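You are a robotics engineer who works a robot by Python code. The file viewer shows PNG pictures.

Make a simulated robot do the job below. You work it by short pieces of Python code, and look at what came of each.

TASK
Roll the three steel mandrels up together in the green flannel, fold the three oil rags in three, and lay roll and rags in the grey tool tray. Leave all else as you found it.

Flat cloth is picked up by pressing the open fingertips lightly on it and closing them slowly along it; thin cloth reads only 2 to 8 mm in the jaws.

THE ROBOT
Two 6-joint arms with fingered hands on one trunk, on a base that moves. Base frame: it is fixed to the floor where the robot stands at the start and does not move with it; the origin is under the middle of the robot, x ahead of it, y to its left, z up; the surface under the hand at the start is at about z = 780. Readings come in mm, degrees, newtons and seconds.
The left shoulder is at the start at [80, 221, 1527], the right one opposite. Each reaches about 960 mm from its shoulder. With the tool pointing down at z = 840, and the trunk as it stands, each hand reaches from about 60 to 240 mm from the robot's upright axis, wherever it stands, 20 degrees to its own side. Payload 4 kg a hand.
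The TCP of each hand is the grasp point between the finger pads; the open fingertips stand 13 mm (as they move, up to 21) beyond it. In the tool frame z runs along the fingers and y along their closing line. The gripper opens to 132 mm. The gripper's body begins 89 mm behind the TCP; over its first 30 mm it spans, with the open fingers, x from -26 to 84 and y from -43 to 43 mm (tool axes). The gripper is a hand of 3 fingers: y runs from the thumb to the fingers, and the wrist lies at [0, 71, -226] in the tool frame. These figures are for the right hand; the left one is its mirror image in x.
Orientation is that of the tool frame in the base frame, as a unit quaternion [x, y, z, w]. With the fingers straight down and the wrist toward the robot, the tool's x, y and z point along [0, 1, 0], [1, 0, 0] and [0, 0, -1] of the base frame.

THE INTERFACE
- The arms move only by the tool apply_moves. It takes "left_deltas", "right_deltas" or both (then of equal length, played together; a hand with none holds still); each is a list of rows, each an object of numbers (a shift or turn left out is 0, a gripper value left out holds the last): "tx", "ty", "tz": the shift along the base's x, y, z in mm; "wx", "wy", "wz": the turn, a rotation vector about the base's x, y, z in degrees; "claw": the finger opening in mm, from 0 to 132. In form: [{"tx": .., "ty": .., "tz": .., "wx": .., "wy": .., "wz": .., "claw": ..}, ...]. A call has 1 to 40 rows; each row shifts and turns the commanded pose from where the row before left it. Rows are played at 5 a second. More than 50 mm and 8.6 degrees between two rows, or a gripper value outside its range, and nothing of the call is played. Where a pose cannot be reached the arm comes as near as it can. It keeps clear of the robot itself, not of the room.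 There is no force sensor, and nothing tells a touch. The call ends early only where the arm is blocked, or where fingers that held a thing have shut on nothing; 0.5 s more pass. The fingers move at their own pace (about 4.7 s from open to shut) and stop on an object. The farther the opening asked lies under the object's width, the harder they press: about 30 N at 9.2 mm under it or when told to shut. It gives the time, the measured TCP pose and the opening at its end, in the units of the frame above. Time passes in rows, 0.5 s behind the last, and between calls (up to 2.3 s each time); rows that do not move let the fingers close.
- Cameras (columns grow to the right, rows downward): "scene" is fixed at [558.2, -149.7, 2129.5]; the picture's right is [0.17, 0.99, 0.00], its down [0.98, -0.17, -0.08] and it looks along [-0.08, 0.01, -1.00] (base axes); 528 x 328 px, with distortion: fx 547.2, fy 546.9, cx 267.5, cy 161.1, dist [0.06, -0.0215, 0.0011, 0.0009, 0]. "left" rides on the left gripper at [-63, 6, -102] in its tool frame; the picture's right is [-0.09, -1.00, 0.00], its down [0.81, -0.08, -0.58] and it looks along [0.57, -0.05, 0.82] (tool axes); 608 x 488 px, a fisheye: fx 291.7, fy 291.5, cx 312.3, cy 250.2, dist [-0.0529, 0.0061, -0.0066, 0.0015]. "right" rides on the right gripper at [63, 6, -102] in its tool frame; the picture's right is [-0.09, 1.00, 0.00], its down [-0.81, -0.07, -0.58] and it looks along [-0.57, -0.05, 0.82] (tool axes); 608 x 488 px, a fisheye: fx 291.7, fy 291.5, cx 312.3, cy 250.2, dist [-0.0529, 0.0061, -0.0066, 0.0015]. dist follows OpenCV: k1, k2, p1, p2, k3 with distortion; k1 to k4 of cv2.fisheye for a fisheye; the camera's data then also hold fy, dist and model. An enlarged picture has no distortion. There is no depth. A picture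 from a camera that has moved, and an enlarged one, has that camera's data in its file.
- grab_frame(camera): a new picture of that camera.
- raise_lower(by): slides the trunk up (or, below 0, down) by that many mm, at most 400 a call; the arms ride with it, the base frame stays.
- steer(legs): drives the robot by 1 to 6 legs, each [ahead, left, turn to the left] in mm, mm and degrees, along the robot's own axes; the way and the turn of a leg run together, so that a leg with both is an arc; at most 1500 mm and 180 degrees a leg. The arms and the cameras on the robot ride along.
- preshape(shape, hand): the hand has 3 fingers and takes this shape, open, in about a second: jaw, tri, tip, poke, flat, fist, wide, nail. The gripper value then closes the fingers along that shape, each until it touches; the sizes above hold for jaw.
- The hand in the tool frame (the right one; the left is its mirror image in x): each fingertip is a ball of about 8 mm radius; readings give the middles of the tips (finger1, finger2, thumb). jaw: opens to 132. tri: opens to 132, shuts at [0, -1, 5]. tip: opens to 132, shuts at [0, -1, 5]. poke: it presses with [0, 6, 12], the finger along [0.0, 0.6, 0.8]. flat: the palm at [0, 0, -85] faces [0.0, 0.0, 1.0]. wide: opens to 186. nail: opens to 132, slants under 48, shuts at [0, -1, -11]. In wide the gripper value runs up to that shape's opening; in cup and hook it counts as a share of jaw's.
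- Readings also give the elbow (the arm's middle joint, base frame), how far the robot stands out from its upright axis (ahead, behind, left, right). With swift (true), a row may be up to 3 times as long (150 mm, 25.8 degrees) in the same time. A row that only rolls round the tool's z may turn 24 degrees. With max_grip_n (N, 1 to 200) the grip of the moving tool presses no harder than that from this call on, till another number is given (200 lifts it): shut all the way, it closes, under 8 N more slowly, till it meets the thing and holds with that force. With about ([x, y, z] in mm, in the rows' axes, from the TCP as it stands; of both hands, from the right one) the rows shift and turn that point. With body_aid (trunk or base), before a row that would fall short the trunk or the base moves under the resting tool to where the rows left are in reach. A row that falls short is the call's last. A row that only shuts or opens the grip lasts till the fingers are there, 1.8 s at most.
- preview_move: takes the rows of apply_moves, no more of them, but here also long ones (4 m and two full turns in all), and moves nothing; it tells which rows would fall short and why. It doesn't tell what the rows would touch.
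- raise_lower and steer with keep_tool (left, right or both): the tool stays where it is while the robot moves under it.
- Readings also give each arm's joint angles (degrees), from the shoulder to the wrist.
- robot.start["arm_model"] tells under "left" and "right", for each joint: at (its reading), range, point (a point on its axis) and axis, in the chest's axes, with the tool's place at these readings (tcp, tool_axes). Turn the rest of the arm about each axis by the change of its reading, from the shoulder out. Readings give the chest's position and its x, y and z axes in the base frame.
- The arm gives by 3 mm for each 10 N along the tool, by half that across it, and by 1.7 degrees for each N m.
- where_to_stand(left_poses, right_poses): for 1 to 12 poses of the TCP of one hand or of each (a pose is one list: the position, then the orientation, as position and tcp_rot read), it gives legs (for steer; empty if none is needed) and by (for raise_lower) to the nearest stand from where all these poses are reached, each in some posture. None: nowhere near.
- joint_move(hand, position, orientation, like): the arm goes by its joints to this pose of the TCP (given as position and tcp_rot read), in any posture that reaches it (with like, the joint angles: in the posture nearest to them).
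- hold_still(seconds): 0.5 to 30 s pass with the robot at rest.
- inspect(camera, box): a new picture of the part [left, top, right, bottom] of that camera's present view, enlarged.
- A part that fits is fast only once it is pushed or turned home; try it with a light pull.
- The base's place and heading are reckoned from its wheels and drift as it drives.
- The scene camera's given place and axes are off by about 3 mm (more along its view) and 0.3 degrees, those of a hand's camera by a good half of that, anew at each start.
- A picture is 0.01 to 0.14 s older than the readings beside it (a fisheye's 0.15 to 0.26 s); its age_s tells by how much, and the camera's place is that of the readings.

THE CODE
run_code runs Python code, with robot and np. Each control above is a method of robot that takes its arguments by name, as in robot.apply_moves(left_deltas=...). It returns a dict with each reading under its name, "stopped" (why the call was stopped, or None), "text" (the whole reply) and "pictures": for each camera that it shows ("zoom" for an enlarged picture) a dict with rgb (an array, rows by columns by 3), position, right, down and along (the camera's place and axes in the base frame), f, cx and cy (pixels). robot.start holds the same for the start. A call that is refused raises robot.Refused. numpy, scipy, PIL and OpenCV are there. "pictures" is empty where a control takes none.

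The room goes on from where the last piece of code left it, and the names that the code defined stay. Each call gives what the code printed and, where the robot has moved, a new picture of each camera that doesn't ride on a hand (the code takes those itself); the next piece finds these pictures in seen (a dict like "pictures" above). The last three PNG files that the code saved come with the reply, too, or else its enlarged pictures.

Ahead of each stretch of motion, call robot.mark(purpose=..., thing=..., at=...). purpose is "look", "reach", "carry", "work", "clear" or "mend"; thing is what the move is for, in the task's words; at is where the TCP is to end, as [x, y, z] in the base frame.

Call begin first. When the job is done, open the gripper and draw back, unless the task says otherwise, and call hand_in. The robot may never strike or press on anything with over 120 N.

Request:
begin()

```text
The code runs in /workdir/runs/start0.
time_s: 0.0
left_position: [363.6, 220.9, 801.5]
left_tcp_rot: [0.707, 0.707, 0.0, 0.0]
left_opening: 132.0
left_shape: jaw
left_fingertips: [[-12.8, 74.3, 4.6], [12.1, 74.3, 5.1], [-0.4, -74.8, 4.0]]
left_joint angles: [0.0, -0.9, 0.0, 76.2, 0.0, -115.2, 0.0]
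left_elbow: [112.0, 221.0, 1152.0]
right_position: [363.4, -221.1, 801.6]
right_tcp_rot: [0.708, 0.706, 0.0, 0.0]
right_opening: 132.0
right_shape: jaw
right_fingertips: [[12.2, 74.0, 5.1], [-12.6, 73.5, 4.9], [-0.2, -74.9, 3.4]]
right_joint angles: [0.0, -1.0, 0.0, 76.2, 0.0, -115.2, 0.0]
right_elbow: [112.0, -221.0, 1152.0]
trunk travel left (down, up): [-780.0, 60.0]
robot x, y, heading: [-3.2, -1.4, -0.1]
stands out: [490.0, 290.0, 290.0, 290.0]
chest position: [2.5, 0.0, 1527.2]
chest axes: [[1.0, 0.0, -0.0016], [0.0, 1.0, 0.0], [0.0016, 0.0, 1.0]]
at 0 s; pictures: scene
```

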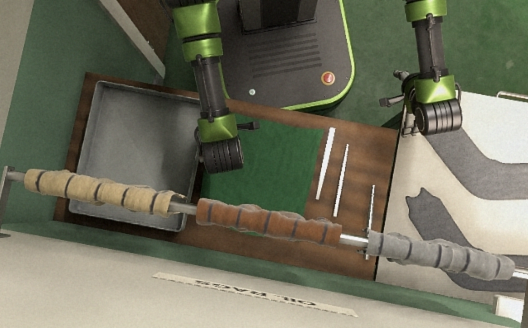

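```python
from PIL import Image
import cv2, json
print(robot.start.keys())
print(robot.start['arm_model'])
def save(p,name,scale=1):
    im=Image.fromarray(p['rgb'])
    if scale!=1: im=im.resize((int(im.width*scale),int(im.height*scale)),Image.LANCZOS)
    im.save(name)
r=robot.grab_frame(camera='scene'); print(r['text']); S0=r['pictures']['scene']; save(S0,'scene.png',3)
print({k:v for k,v in S0.items() if k!='rgb'})
r=robot.grab_frame(camera='left'); L0=r['pictures']['left']; save(L0,'left.png',2)
print({k:v for k,v in L0.items() if k!='rgb'})
r=robot.grab_frame(camera='right'); R0=r['pictures']['right']; save(R0,'right.png',2)
print({k:v for k,v in R0.items() if k!='rgb'})
```

```text
dict_keys(['stopped', 'text', 'time_s', 'left_position', 'left_tcp_rot', 'left_opening', 'left_shape', 'left_fingertips', 'left_joint angles', 'left_elbow', 'right_position', 'right_tcp_rot', 'right_opening', 'right_shape', 'right_fingertips', 'right_joint angles', 'right_elbow', 'trunk travel left (down, up)', 'robot x, y, heading', 'stands out', 'chest position', 'chest axes', 'pictures', 'arm_model'])
{'left': {'at': [0.0, -0.94, 0.0, 76.17, -0.02, -115.18, 0.0], 'range': [[-107.0, 107.0], [-66.0, 124.0], [0.0, 0.0], [2.0, 147.0], [-164.0, 164.0], [-115.0, 115.0], [-172.0, 172.0]], 'point': [[77.4, 220.8, 103.9], [77.5, 220.8, 0.3], [75.9, 220.8, -112.2], [109.9, 220.8, -375.3], [206.2, 220.9, -439.7], [431.2, 220.9, -498.6], [386.3, 220.9, -552.4]], 'axis': [[-0.0016, 0.0, 1.0], [0.0001, -1.0, 0.0], [0.0, 0.0, 0.0], [0.0001, -1.0, 0.0], [-0.9674, -0.0001, 0.2534], [0.0, -1.0, -0.0003], [0.6409, -0.0002, 0.7676]], 'slides': [False, False, False, False, False, False, False], 'tcp': [361.0, 220.9, -724.4], 'tool_axes': [[0.0001, 1.0, 0.0003], [1.0, -0.0001, 0.0024], [0.0024, 0.0003, -1.0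]]}, 'right': {'at': [0.04, -0.98, 0.0, 76.24, 0.0, -115.2, 0.03], 'range': [[-107.0, 107.0], [-66.0, 124.0], [0.0, 0.0], [2.0, 147.0], [-164.0, 164.0], [-115.0, 115.0], [-172.0, 172.0]], 'point': [[77.4, -220.8, 103.9], [77.5, -220.8, 0.3], [75.8, -220.8, -112.2], [109.7, -220.8, -375.3], [205.9, -220.9, -439.7], [430.9, -221.1, -498.5], [386.1, -221.0, -552.2]], 'axis': [[0.0016, 0.0, -1.0], [-0.0007, -1.0, 0.0], [0.0, 0.0, 0.0], [-0.0007, -1.0, 0.0], [0.9675, -0.0007, -0.253], [-0.0007, -1.0, 0.0], [-0.6408, 0.0004, -0.7677]], 'slides': [False, False, False, False, False, False, False], 'tcp': [360.8, -221.1, -724.3], 'tool_axes': [[0.0011, 1.0, -0.0004], [1.0, -0.0011, 0.0026], [0.0026, -0.0004, -1.0]]}}
taken
{'position': array([ 558.2, -149.7, 2129.5]), 'right': array([0.1707, 0.9853, 0.    ]), 'down': array([ 0.9819, -0.1701, -0.0836]), 'along': array([-0.0823,  0.0143, -0.9965]), 'f': 547.2, 'cx': 267.5, 'cy': 161.1, 'fy': 546.9, 'dist': array([ 0.06  , -0.0215,  0.0011,  0.0009,  0.    ]), 'model': 'radial', 'age_s': 0.111}
{'position': array([370.2, 158.1, 903.9]), 'right': array([-0.9957, -0.0922,  0.0011]), 'down': array([-0.0748,  0.8139,  0.5761]), 'along': array([-0.054 ,  0.5736, -0.8174]), 'f': 291.7, 'cx': 312.3, 'cy': 250.2, 'fy': 291.5, 'dist': array([-0.0529,  0.0061, -0.0066,  0.0015]), 'model': 'fisheye', 'age_s': 0.215}
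{'position': array([ 369. , -157.7,  903.1]), 'right': array([ 0.9955, -0.0944, -0.0011]), 'down': array([-0.0765, -0.8149,  0.5745]), 'along': array([-0.0552, -0.5719, -0.8184]), 'f': 291.7, 'cx': 312.3, 'cy': 250.2, 'fy': 291.5, 'dist': array([-0.0529,  0.0061, -0.0066,  0.0015]), 'model': 'fisheye', 'age_s': 0.223}
at 0 s; pictures: scene.png, left.png, right.png
```

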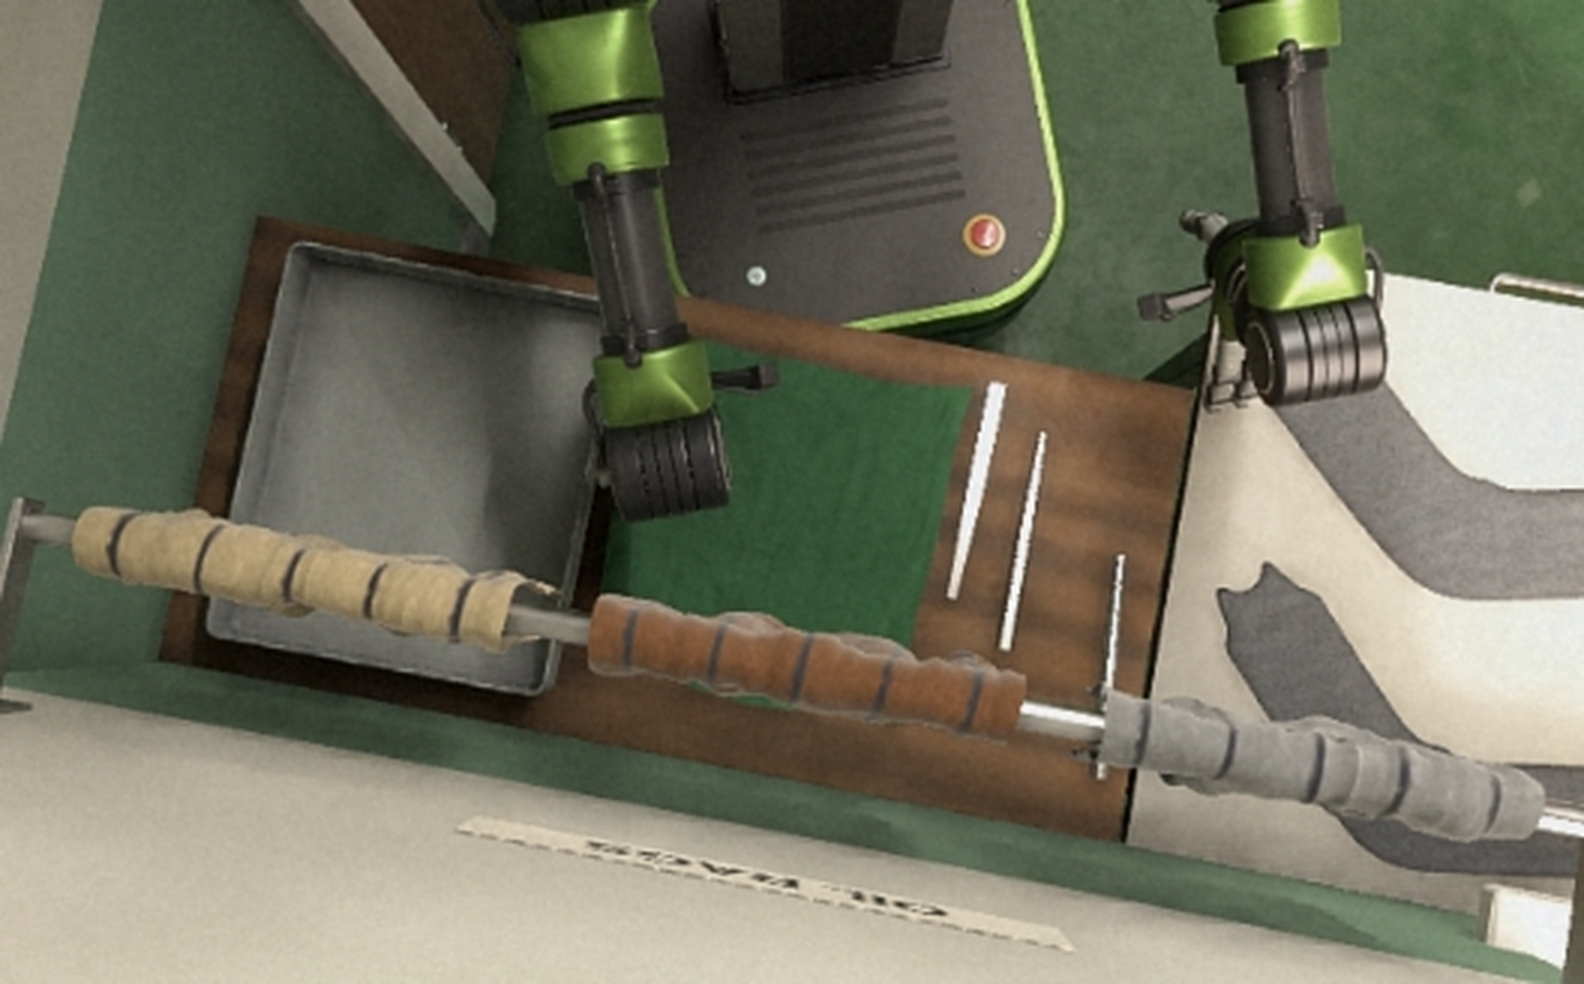

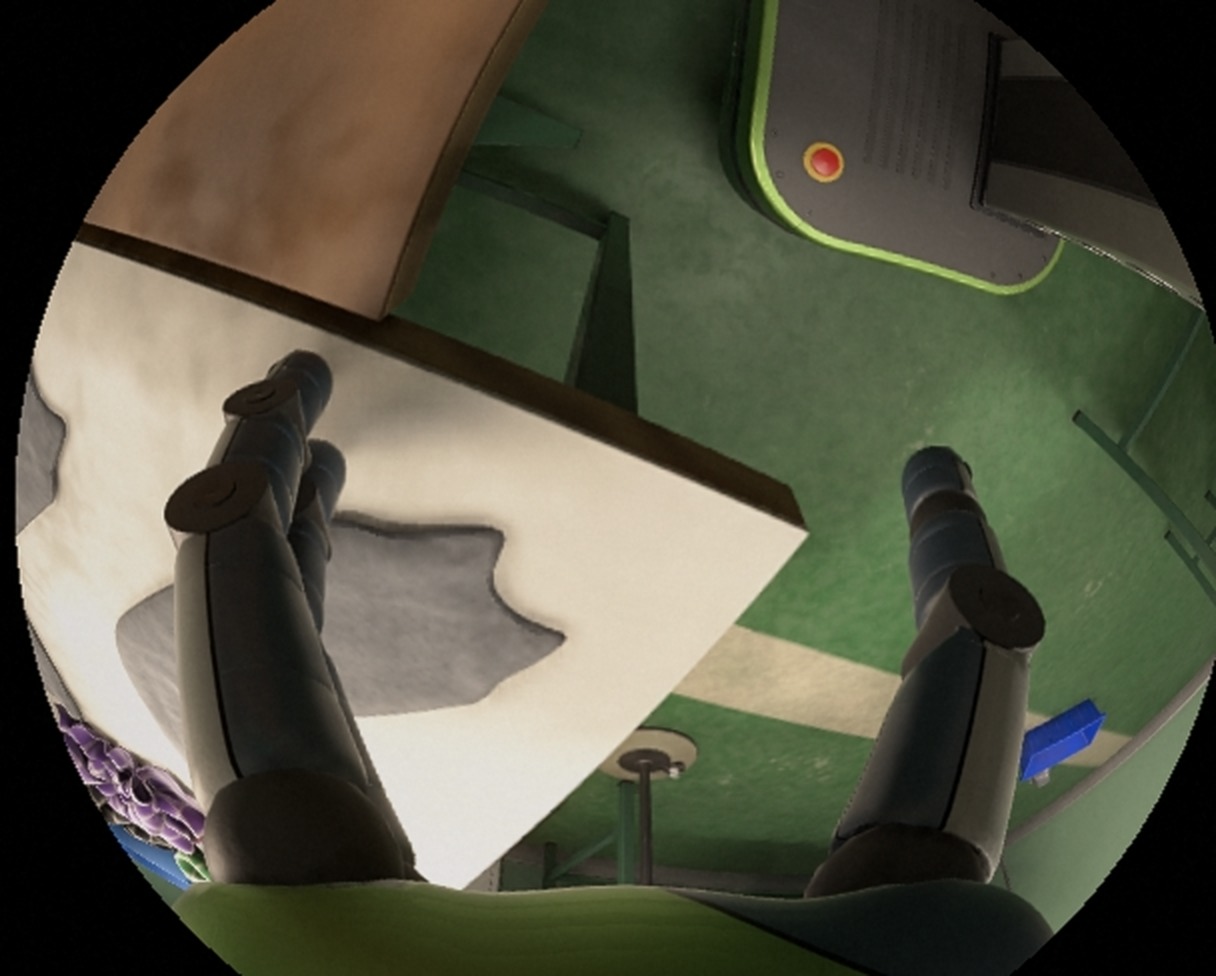

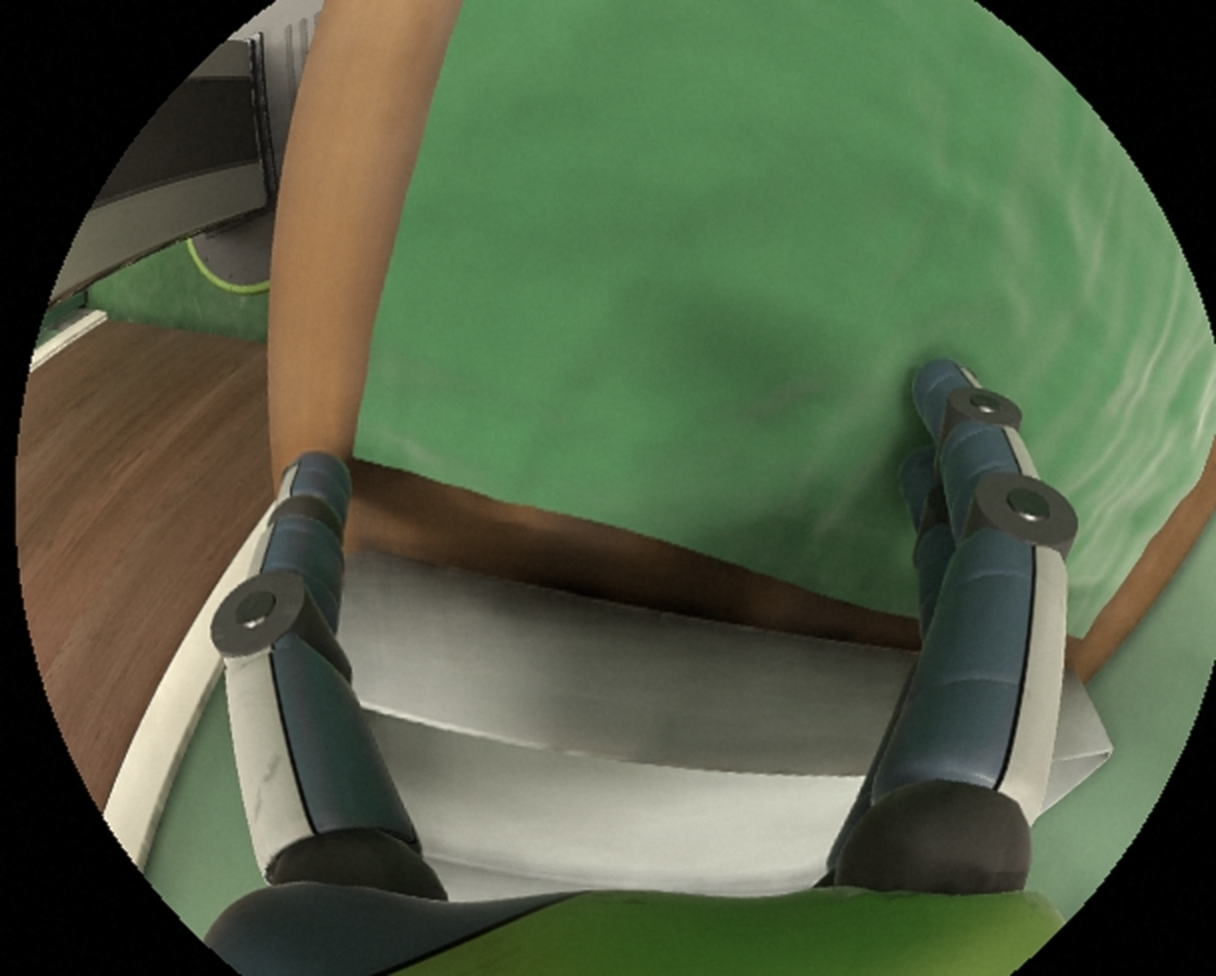

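```python
def zoom(cam,box,name):
    r=robot.inspect(camera=cam,box=box); p=r['pictures']['zoom']; save(p,name); print(name,p['rgb'].shape,{k:v for k,v in p.items() if k!='rgb'}); return p
Z1=zoom('scene',[270,100,410,280],'z1.png')
Z2=zoom('scene',[0,50,220,260],'z2.png')
Z3=zoom('scene',[170,90,350,270],'z3.png')
```

```text
z1.png (328, 528, 3) {'position': array([ 558.2, -149.7, 2129.5]), 'right': array([0.1707, 0.9853, 0.    ]), 'down': array([ 0.9819, -0.1701, -0.0836]), 'along': array([-0.0823,  0.0143, -0.9965]), 'f': 1000.1, 'cx': 132.1, 'cy': 111.5, 'age_s': 0.111}
z2.png (328, 528, 3) {'position': array([ 558.2, -149.7, 2129.5]), 'right': array([0.1707, 0.9853, 0.    ]), 'down': array([ 0.9819, -0.1701, -0.0836]), 'along': array([-0.0823,  0.0143, -0.9965]), 'f': 857.3, 'cx': 422.5, 'cy': 173.7, 'age_s': 0.111}
z3.png (328, 528, 3) {'position': array([ 558.2, -149.7, 2129.5]), 'right': array([0.1707, 0.9853, 0.    ]), 'down': array([ 0.9819, -0.1701, -0.0836]), 'along': array([-0.0823,  0.0143, -0.9965]), 'f': 999.6, 'cx': 277.7, 'cy': 129.8, 'age_s': 0.111}
at 0 s; pictures: z1.png, z2.png, z3.png
```

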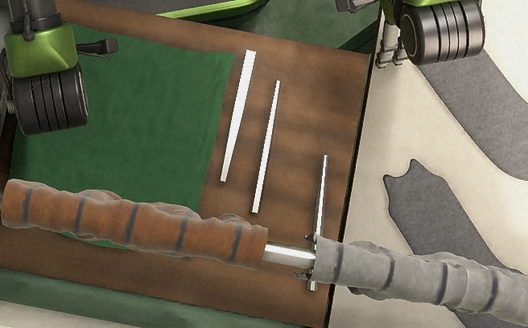

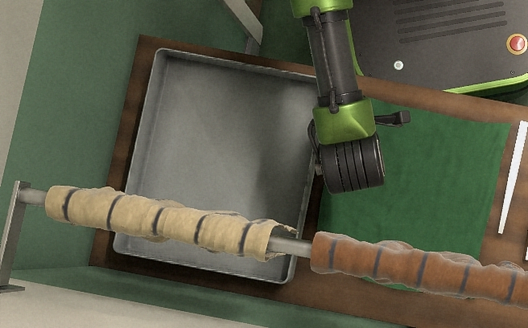

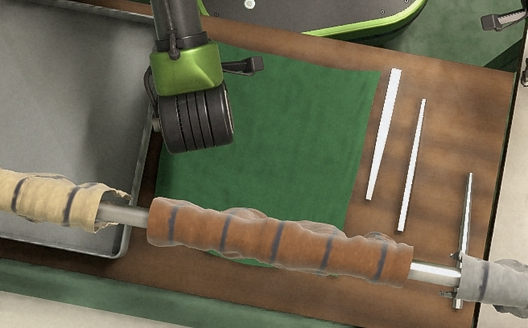

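```python
from scipy.spatial.transform import Rotation as Rot
from PIL import ImageDraw
def camR(p):
    M=np.array([p['right'],p['down'],p['along']],float)
    u,s,vt=np.linalg.svd(M); return u@vt
def proj(p,P):
    P=np.atleast_2d(np.array(P,float)); C=(P-np.array(p['position']))@camR(p).T
    fx=p['f']; fy=p.get('fy',fx); m=p.get('model')
    if m=='fisheye':
        r=np.hypot(C[:,0],C[:,1]); th=np.arctan2(r,C[:,2]); k=p['dist']
        td=th*(1+k[0]*th**2+k[1]*th**4+k[2]*th**6+k[3]*th**8)
        s=td/np.maximum(r,1e-9); x=C[:,0]*s; y=C[:,1]*s
        x=np.where(th>1.5,1e3,x)
    else:
        x=C[:,0]/C[:,2]; y=C[:,1]/C[:,2]
        if m=='radial':
            k1,k2,p1,p2,k3=p['dist']; r2=x*x+y*y; f=1+k1*r2+k2*r2*r2+k3*r2**3
            x,y=x*f+2*p1*x*y+p2*(r2+2*x*x), y*f+p1*(r2+2*y*y)+2*p2*x*y
        x=np.where(C[:,2]<=0,1e3,x)
    return np.stack([fx*x+p['cx'],fy*y+p['cy']],1)
def ray(p,u,v):
    fx=p['f']; fy=p.get('fy',fx); m=p.get('model')
    x=(u-p['cx'])/fx; y=(v-p['cy'])/fy
    if m=='fisheye':
        td=np.hypot(x,y); th=td; k=p['dist']
        for i in range(30):
            th=td/(1+k[0]*th**2+k[1]*th**4+k[2]*th**6+k[3]*th**8)
        d=np.array([np.sin(th)*x/max(td,1e-9),np.sin(th)*y/max(td,1e-9),np.cos(th)])
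    elif m=='radial':
        K=np.array([[fx,0,p['cx']],[0,fy,p['cy']],[0,0,1]])
        q=cv2.undistortPoints(np.array([[[u,v]]],float),K,np.array(p['dist'],float))[0,0]
        d=np.array([q[0],q[1],1])
    else: d=np.array([x,y,1.])
    d=camR(p).T@d; return d/np.linalg.norm(d)
def onz(p,u,v,z=780):
    d=ray(p,u,v); o=np.array(p['position']); return o+d*(z-o[2])/d[2]
def onx(p,u,v,x):
    d=ray(p,u,v); o=np.array(p['position']); return o+d*(x-o[0])/d[0]
def tri(*obs):
    A=np.zeros((3,3)); b=np.zeros(3)
    for p,u,v in obs:
        d=ray(p,u,v); M=np.eye(3)-np.outer(d,d); A+=M; b+=M@np.array(p['position'])
    X=np.linalg.solve(A,b)
    res=[np.linalg.norm(np.cross(X-np.array(p['position']),ray(p,u,v))) for p,u,v in obs]
    return X,res
def ortho(p,name,xr=(200,800),yr=(-700,400),z=780,s=1.4,grid=50,gain=1.0):
    # picture: up = +x, left = +y
    H=int((xr[1]-xr[0])*s); W=int((yr[1]-yr[0])*s)
    X=xr[1]-(np.arange(H)+.5)/s; Y=yr[1]-(np.arange(W)+.5)/s
    XX,YY=np.meshgrid(X,Y,indexing='ij')
    uv=proj(p,np.stack([XX.ravel(),YY.ravel(),np.full(XX.size,z)],1)).astype(np.float32)
    im=cv2.remap(p['rgb'],uv[:,0].reshape(H,W),uv[:,1].reshape(H,W),cv2.INTER_CUBIC)
    if gain!=1: im=np.clip(im.astype(float)*gain,0,255).astype(np.uint8)
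    I=Image.fromarray(im); d=ImageDraw.Draw(I,'RGBA')
    if grid:
        for x in range(int(np.ceil(xr[0]/grid))*grid,int(xr[1])+1,grid):
            r=(xr[1]-x)*s; d.line([(0,r),(W,r)],fill=(255,255,0,70)); d.text((2,r),str(x),fill=(255,255,0,255))
        for y in range(int(np.ceil(yr[0]/grid))*grid,int(yr[1])+1,grid):
            c=(yr[1]-y)*s; d.line([(c,0),(c,H)],fill=(255,255,0,70)); d.text((c+2,2),str(y),fill=(255,255,0,255))
    if name: I.save(name)
    return im
ortho(S0,'o1.png',xr=(100,850),yr=(-800,500),s=1.2,gain=1.3)
ortho(R0,'o2.png',xr=(200,700),yr=(-450,100),s=1.8)
ortho(L0,'o3.png',xr=(200,700),yr=(0,550),s=1.8)
```

```text
at 0 s; pictures: o1.png, o2.png, o3.png
```

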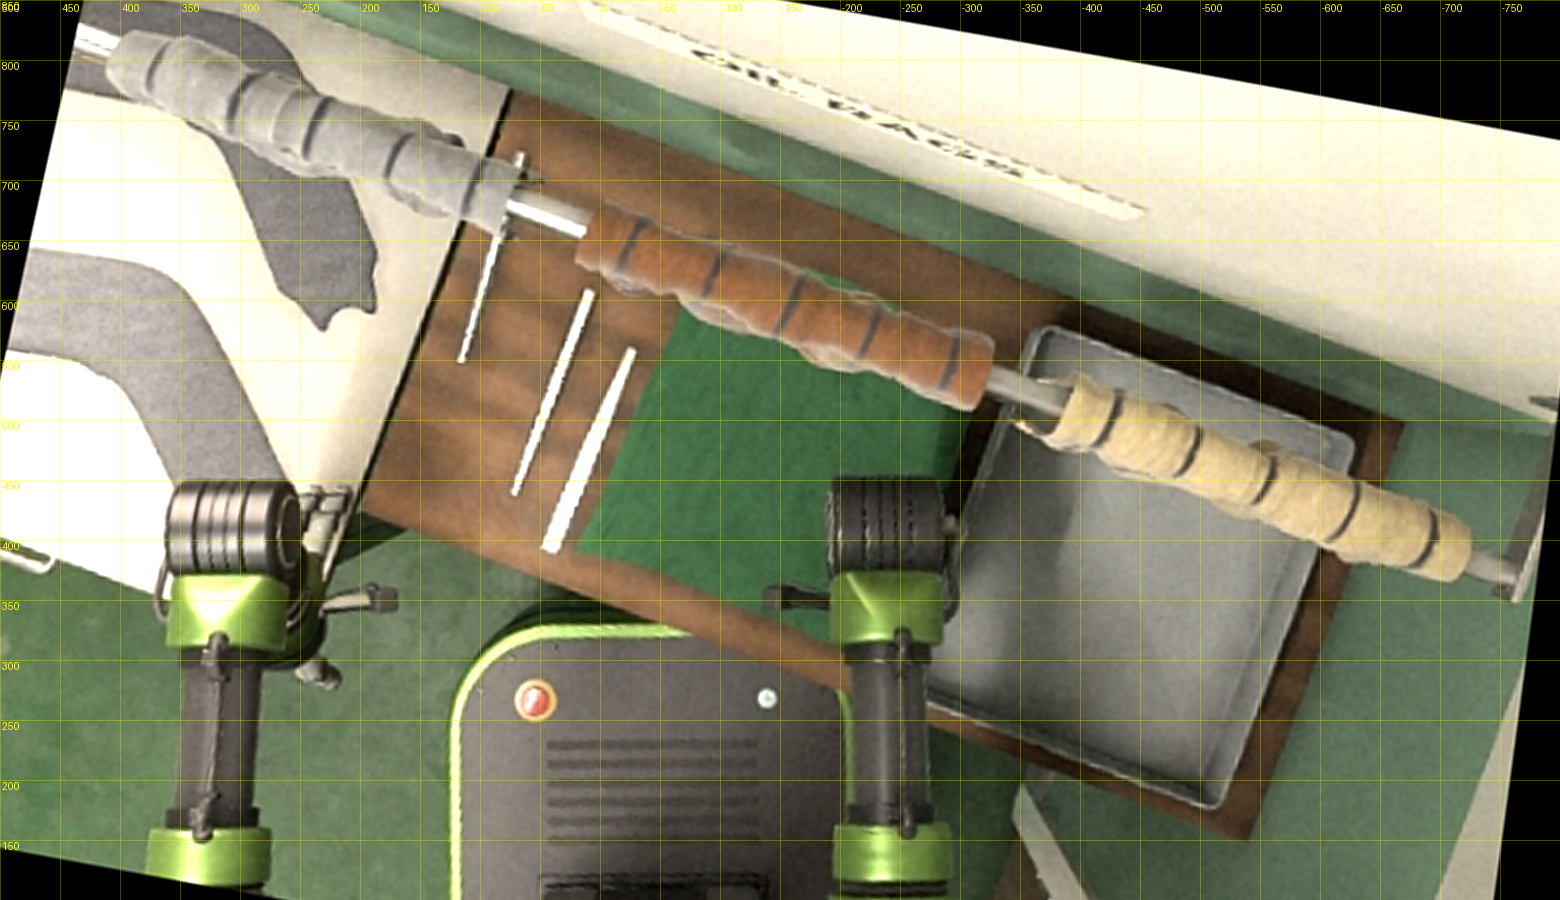

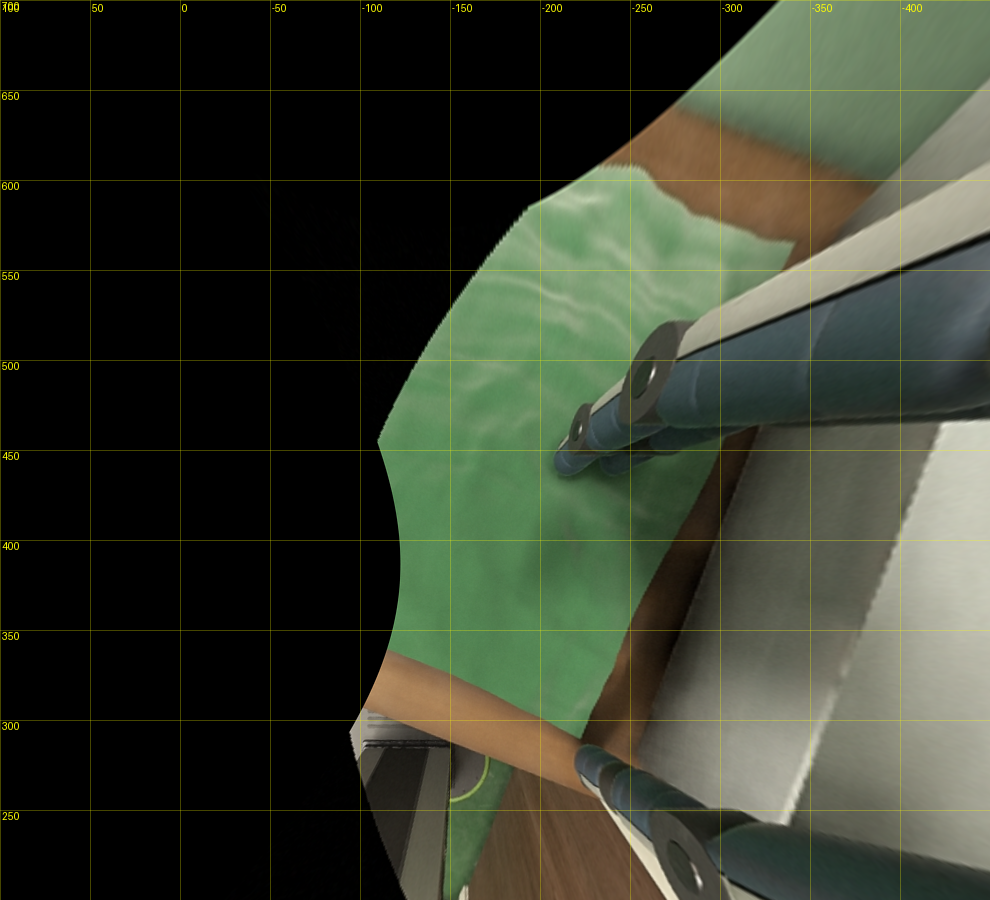

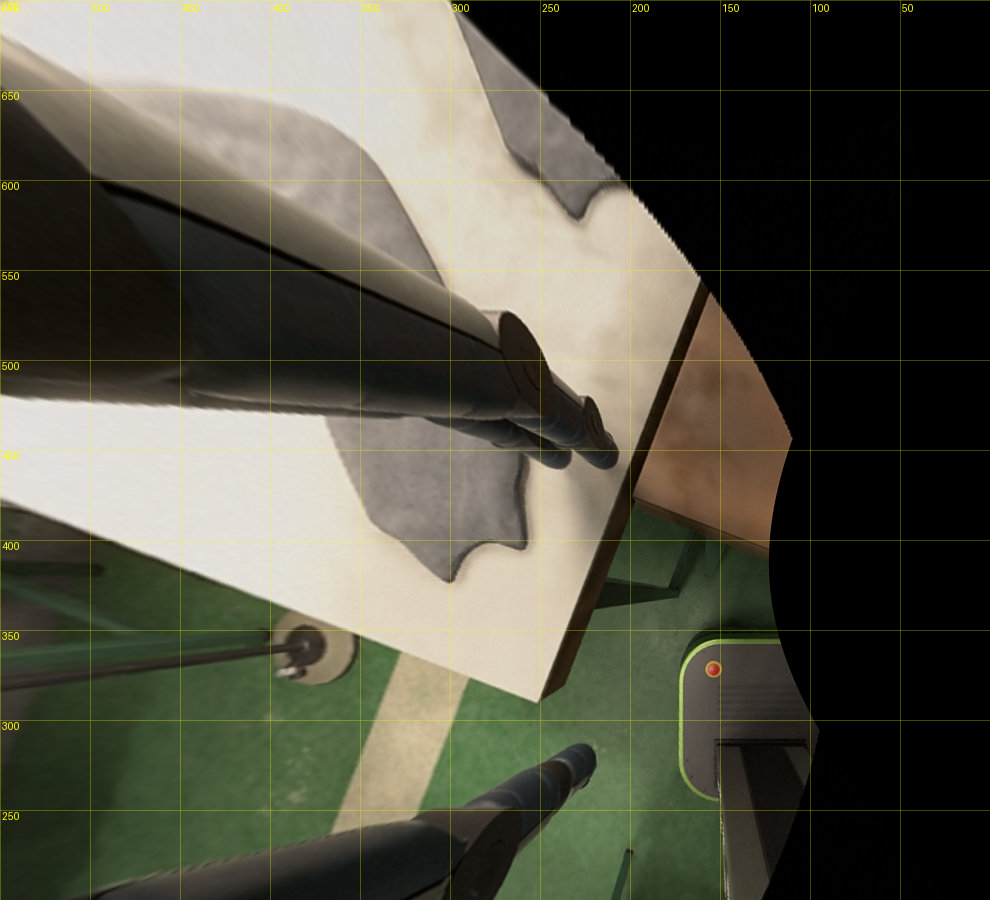

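```python
import time
TH=np.radians(-20.4)
U=np.array([np.cos(TH),np.sin(TH),0]); V=np.array([-np.sin(TH),np.cos(TH),0]); Zv=np.array([0,0,1.])
B=np.stack([U,V,Zv],1)   # bench->base
def b2w(p): return np.array(p,float)@B.T
def w2b(p): return np.array(p,float)@B
def orthob(p,name,ur=(250,750),vr=(-500,450),z=780,s=1.6,grid=50,gain=1.0,pts=None):
    H=int((ur[1]-ur[0])*s); W=int((vr[1]-vr[0])*s)
    X=ur[1]-(np.arange(H)+.5)/s; Y=vr[1]-(np.arange(W)+.5)/s
    XX,YY=np.meshgrid(X,Y,indexing='ij')
    uv=proj(p,b2w(np.stack([XX.ravel(),YY.ravel(),np.full(XX.size,z)],1))).astype(np.float32)
    im=cv2.remap(p['rgb'],uv[:,0].reshape(H,W),uv[:,1].reshape(H,W),cv2.INTER_CUBIC)
    if gain!=1: im=np.clip(im.astype(float)*gain,0,255).astype(np.uint8)
    I=Image.fromarray(im); d=ImageDraw.Draw(I,'RGBA')
    if grid:
        for x in range(int(np.ceil(ur[0]/grid))*grid,int(ur[1])+1,grid):
            r=(ur[1]-x)*s; d.line([(0,r),(W,r)],fill=(255,255,0,60)); d.text((2,r),str(x),fill=(255,255,0,255))
        for y in range(int(np.ceil(vr[0]/grid))*grid,int(vr[1])+1,grid):
            c=(vr[1]-y)*s; d.line([(c,0),(c,H)],fill=(255,255,0,60)); d.text((c+2,2),str(y),fill=(255,255,0,255))
    for q in (pts or []):
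        c=(vr[1]-q[1])*s; r=(ur[1]-q[0])*s; d.ellipse([c-3,r-3,c+3,r+3],outline=(255,0,0,255))
    if name: I.save(name)
    return im
orthob(S0,'o1.png',ur=(150,800),vr=(-620,560),s=1.35,gain=1.3)
Z4=zoom('scene',[300,115,390,215],'z4.png'); Z5=zoom('scene',[335,175,405,270],'z5.png')
a=orthob(Z4,None,ur=(340,680),vr=(120,350),s=3); 
orthob(Z4,'o2.png',ur=(340,680),vr=(120,350),s=3,grid=20)
orthob(Z5,'o3.png',ur=(440,700),vr=(200,380),s=4,grid=20)
```

```text
z4.png (328, 528, 3) {'position': array([ 558.2, -149.7, 2129.5]), 'right': array([0.1707, 0.9853, 0.    ]), 'down': array([ 0.9819, -0.1701, -0.0836]), 'along': array([-0.0823,  0.0143, -0.9965]), 'f': 1797.0, 'cx': 10.2, 'cy': 151.4, 'age_s': 0.111}
z5.png (328, 528, 3) {'position': array([ 558.2, -149.7, 2129.5]), 'right': array([0.1707, 0.9853, 0.    ]), 'down': array([ 0.9819, -0.1701, -0.0836]), 'along': array([-0.0823,  0.0143, -0.9965]), 'f': 1898.5, 'cx': -90.2, 'cy': -48.1, 'age_s': 0.111}
at 0 s; pictures: z5.png, o2.png, o3.png
```

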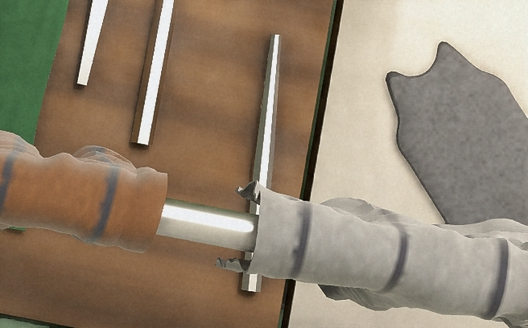

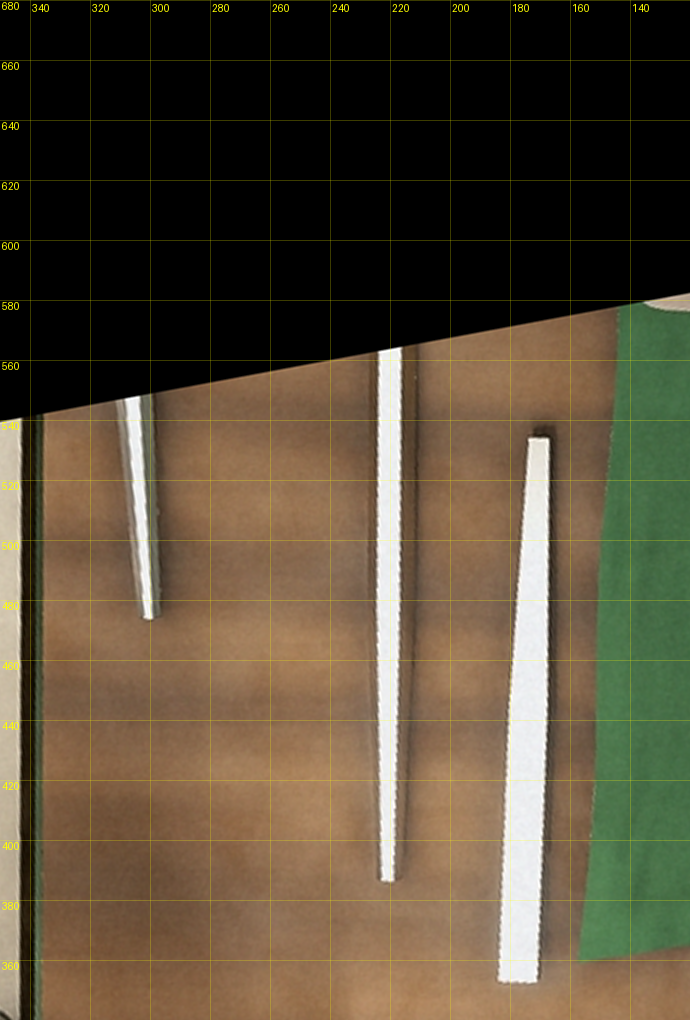

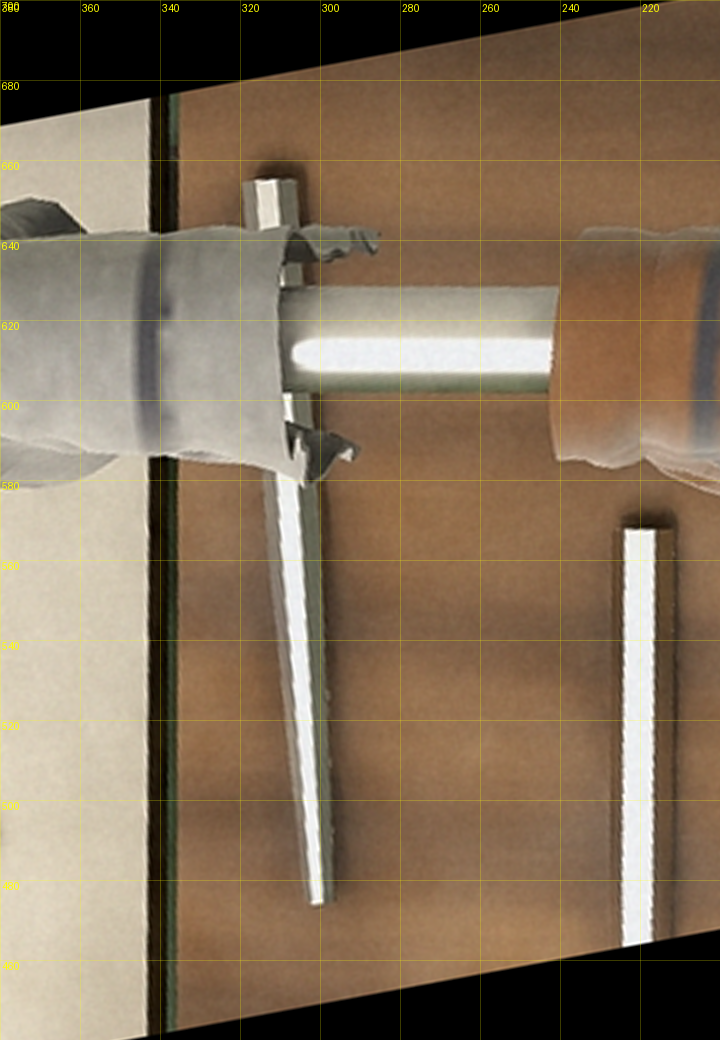

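```python
def zoom(cam,box,name=None,sc=2,pr=False):
    r=robot.inspect(camera=cam,box=box); p=r['pictures']['zoom']
    if name: save(p,name,sc)
    if pr: print(name,p['rgb'].shape,{k:v for k,v in p.items() if k!='rgb'})
    return p
Za=zoom('scene',[140,175,228,230],'z1.png',2.5)
Zb=zoom('scene',[0,155,130,245],'z2.png',2.5)
Zc=zoom('scene',[420,230,528,328],'z3.png',2.5)
```

```text
at 0 s; pictures: z1.png, z2.png, z3.png
```

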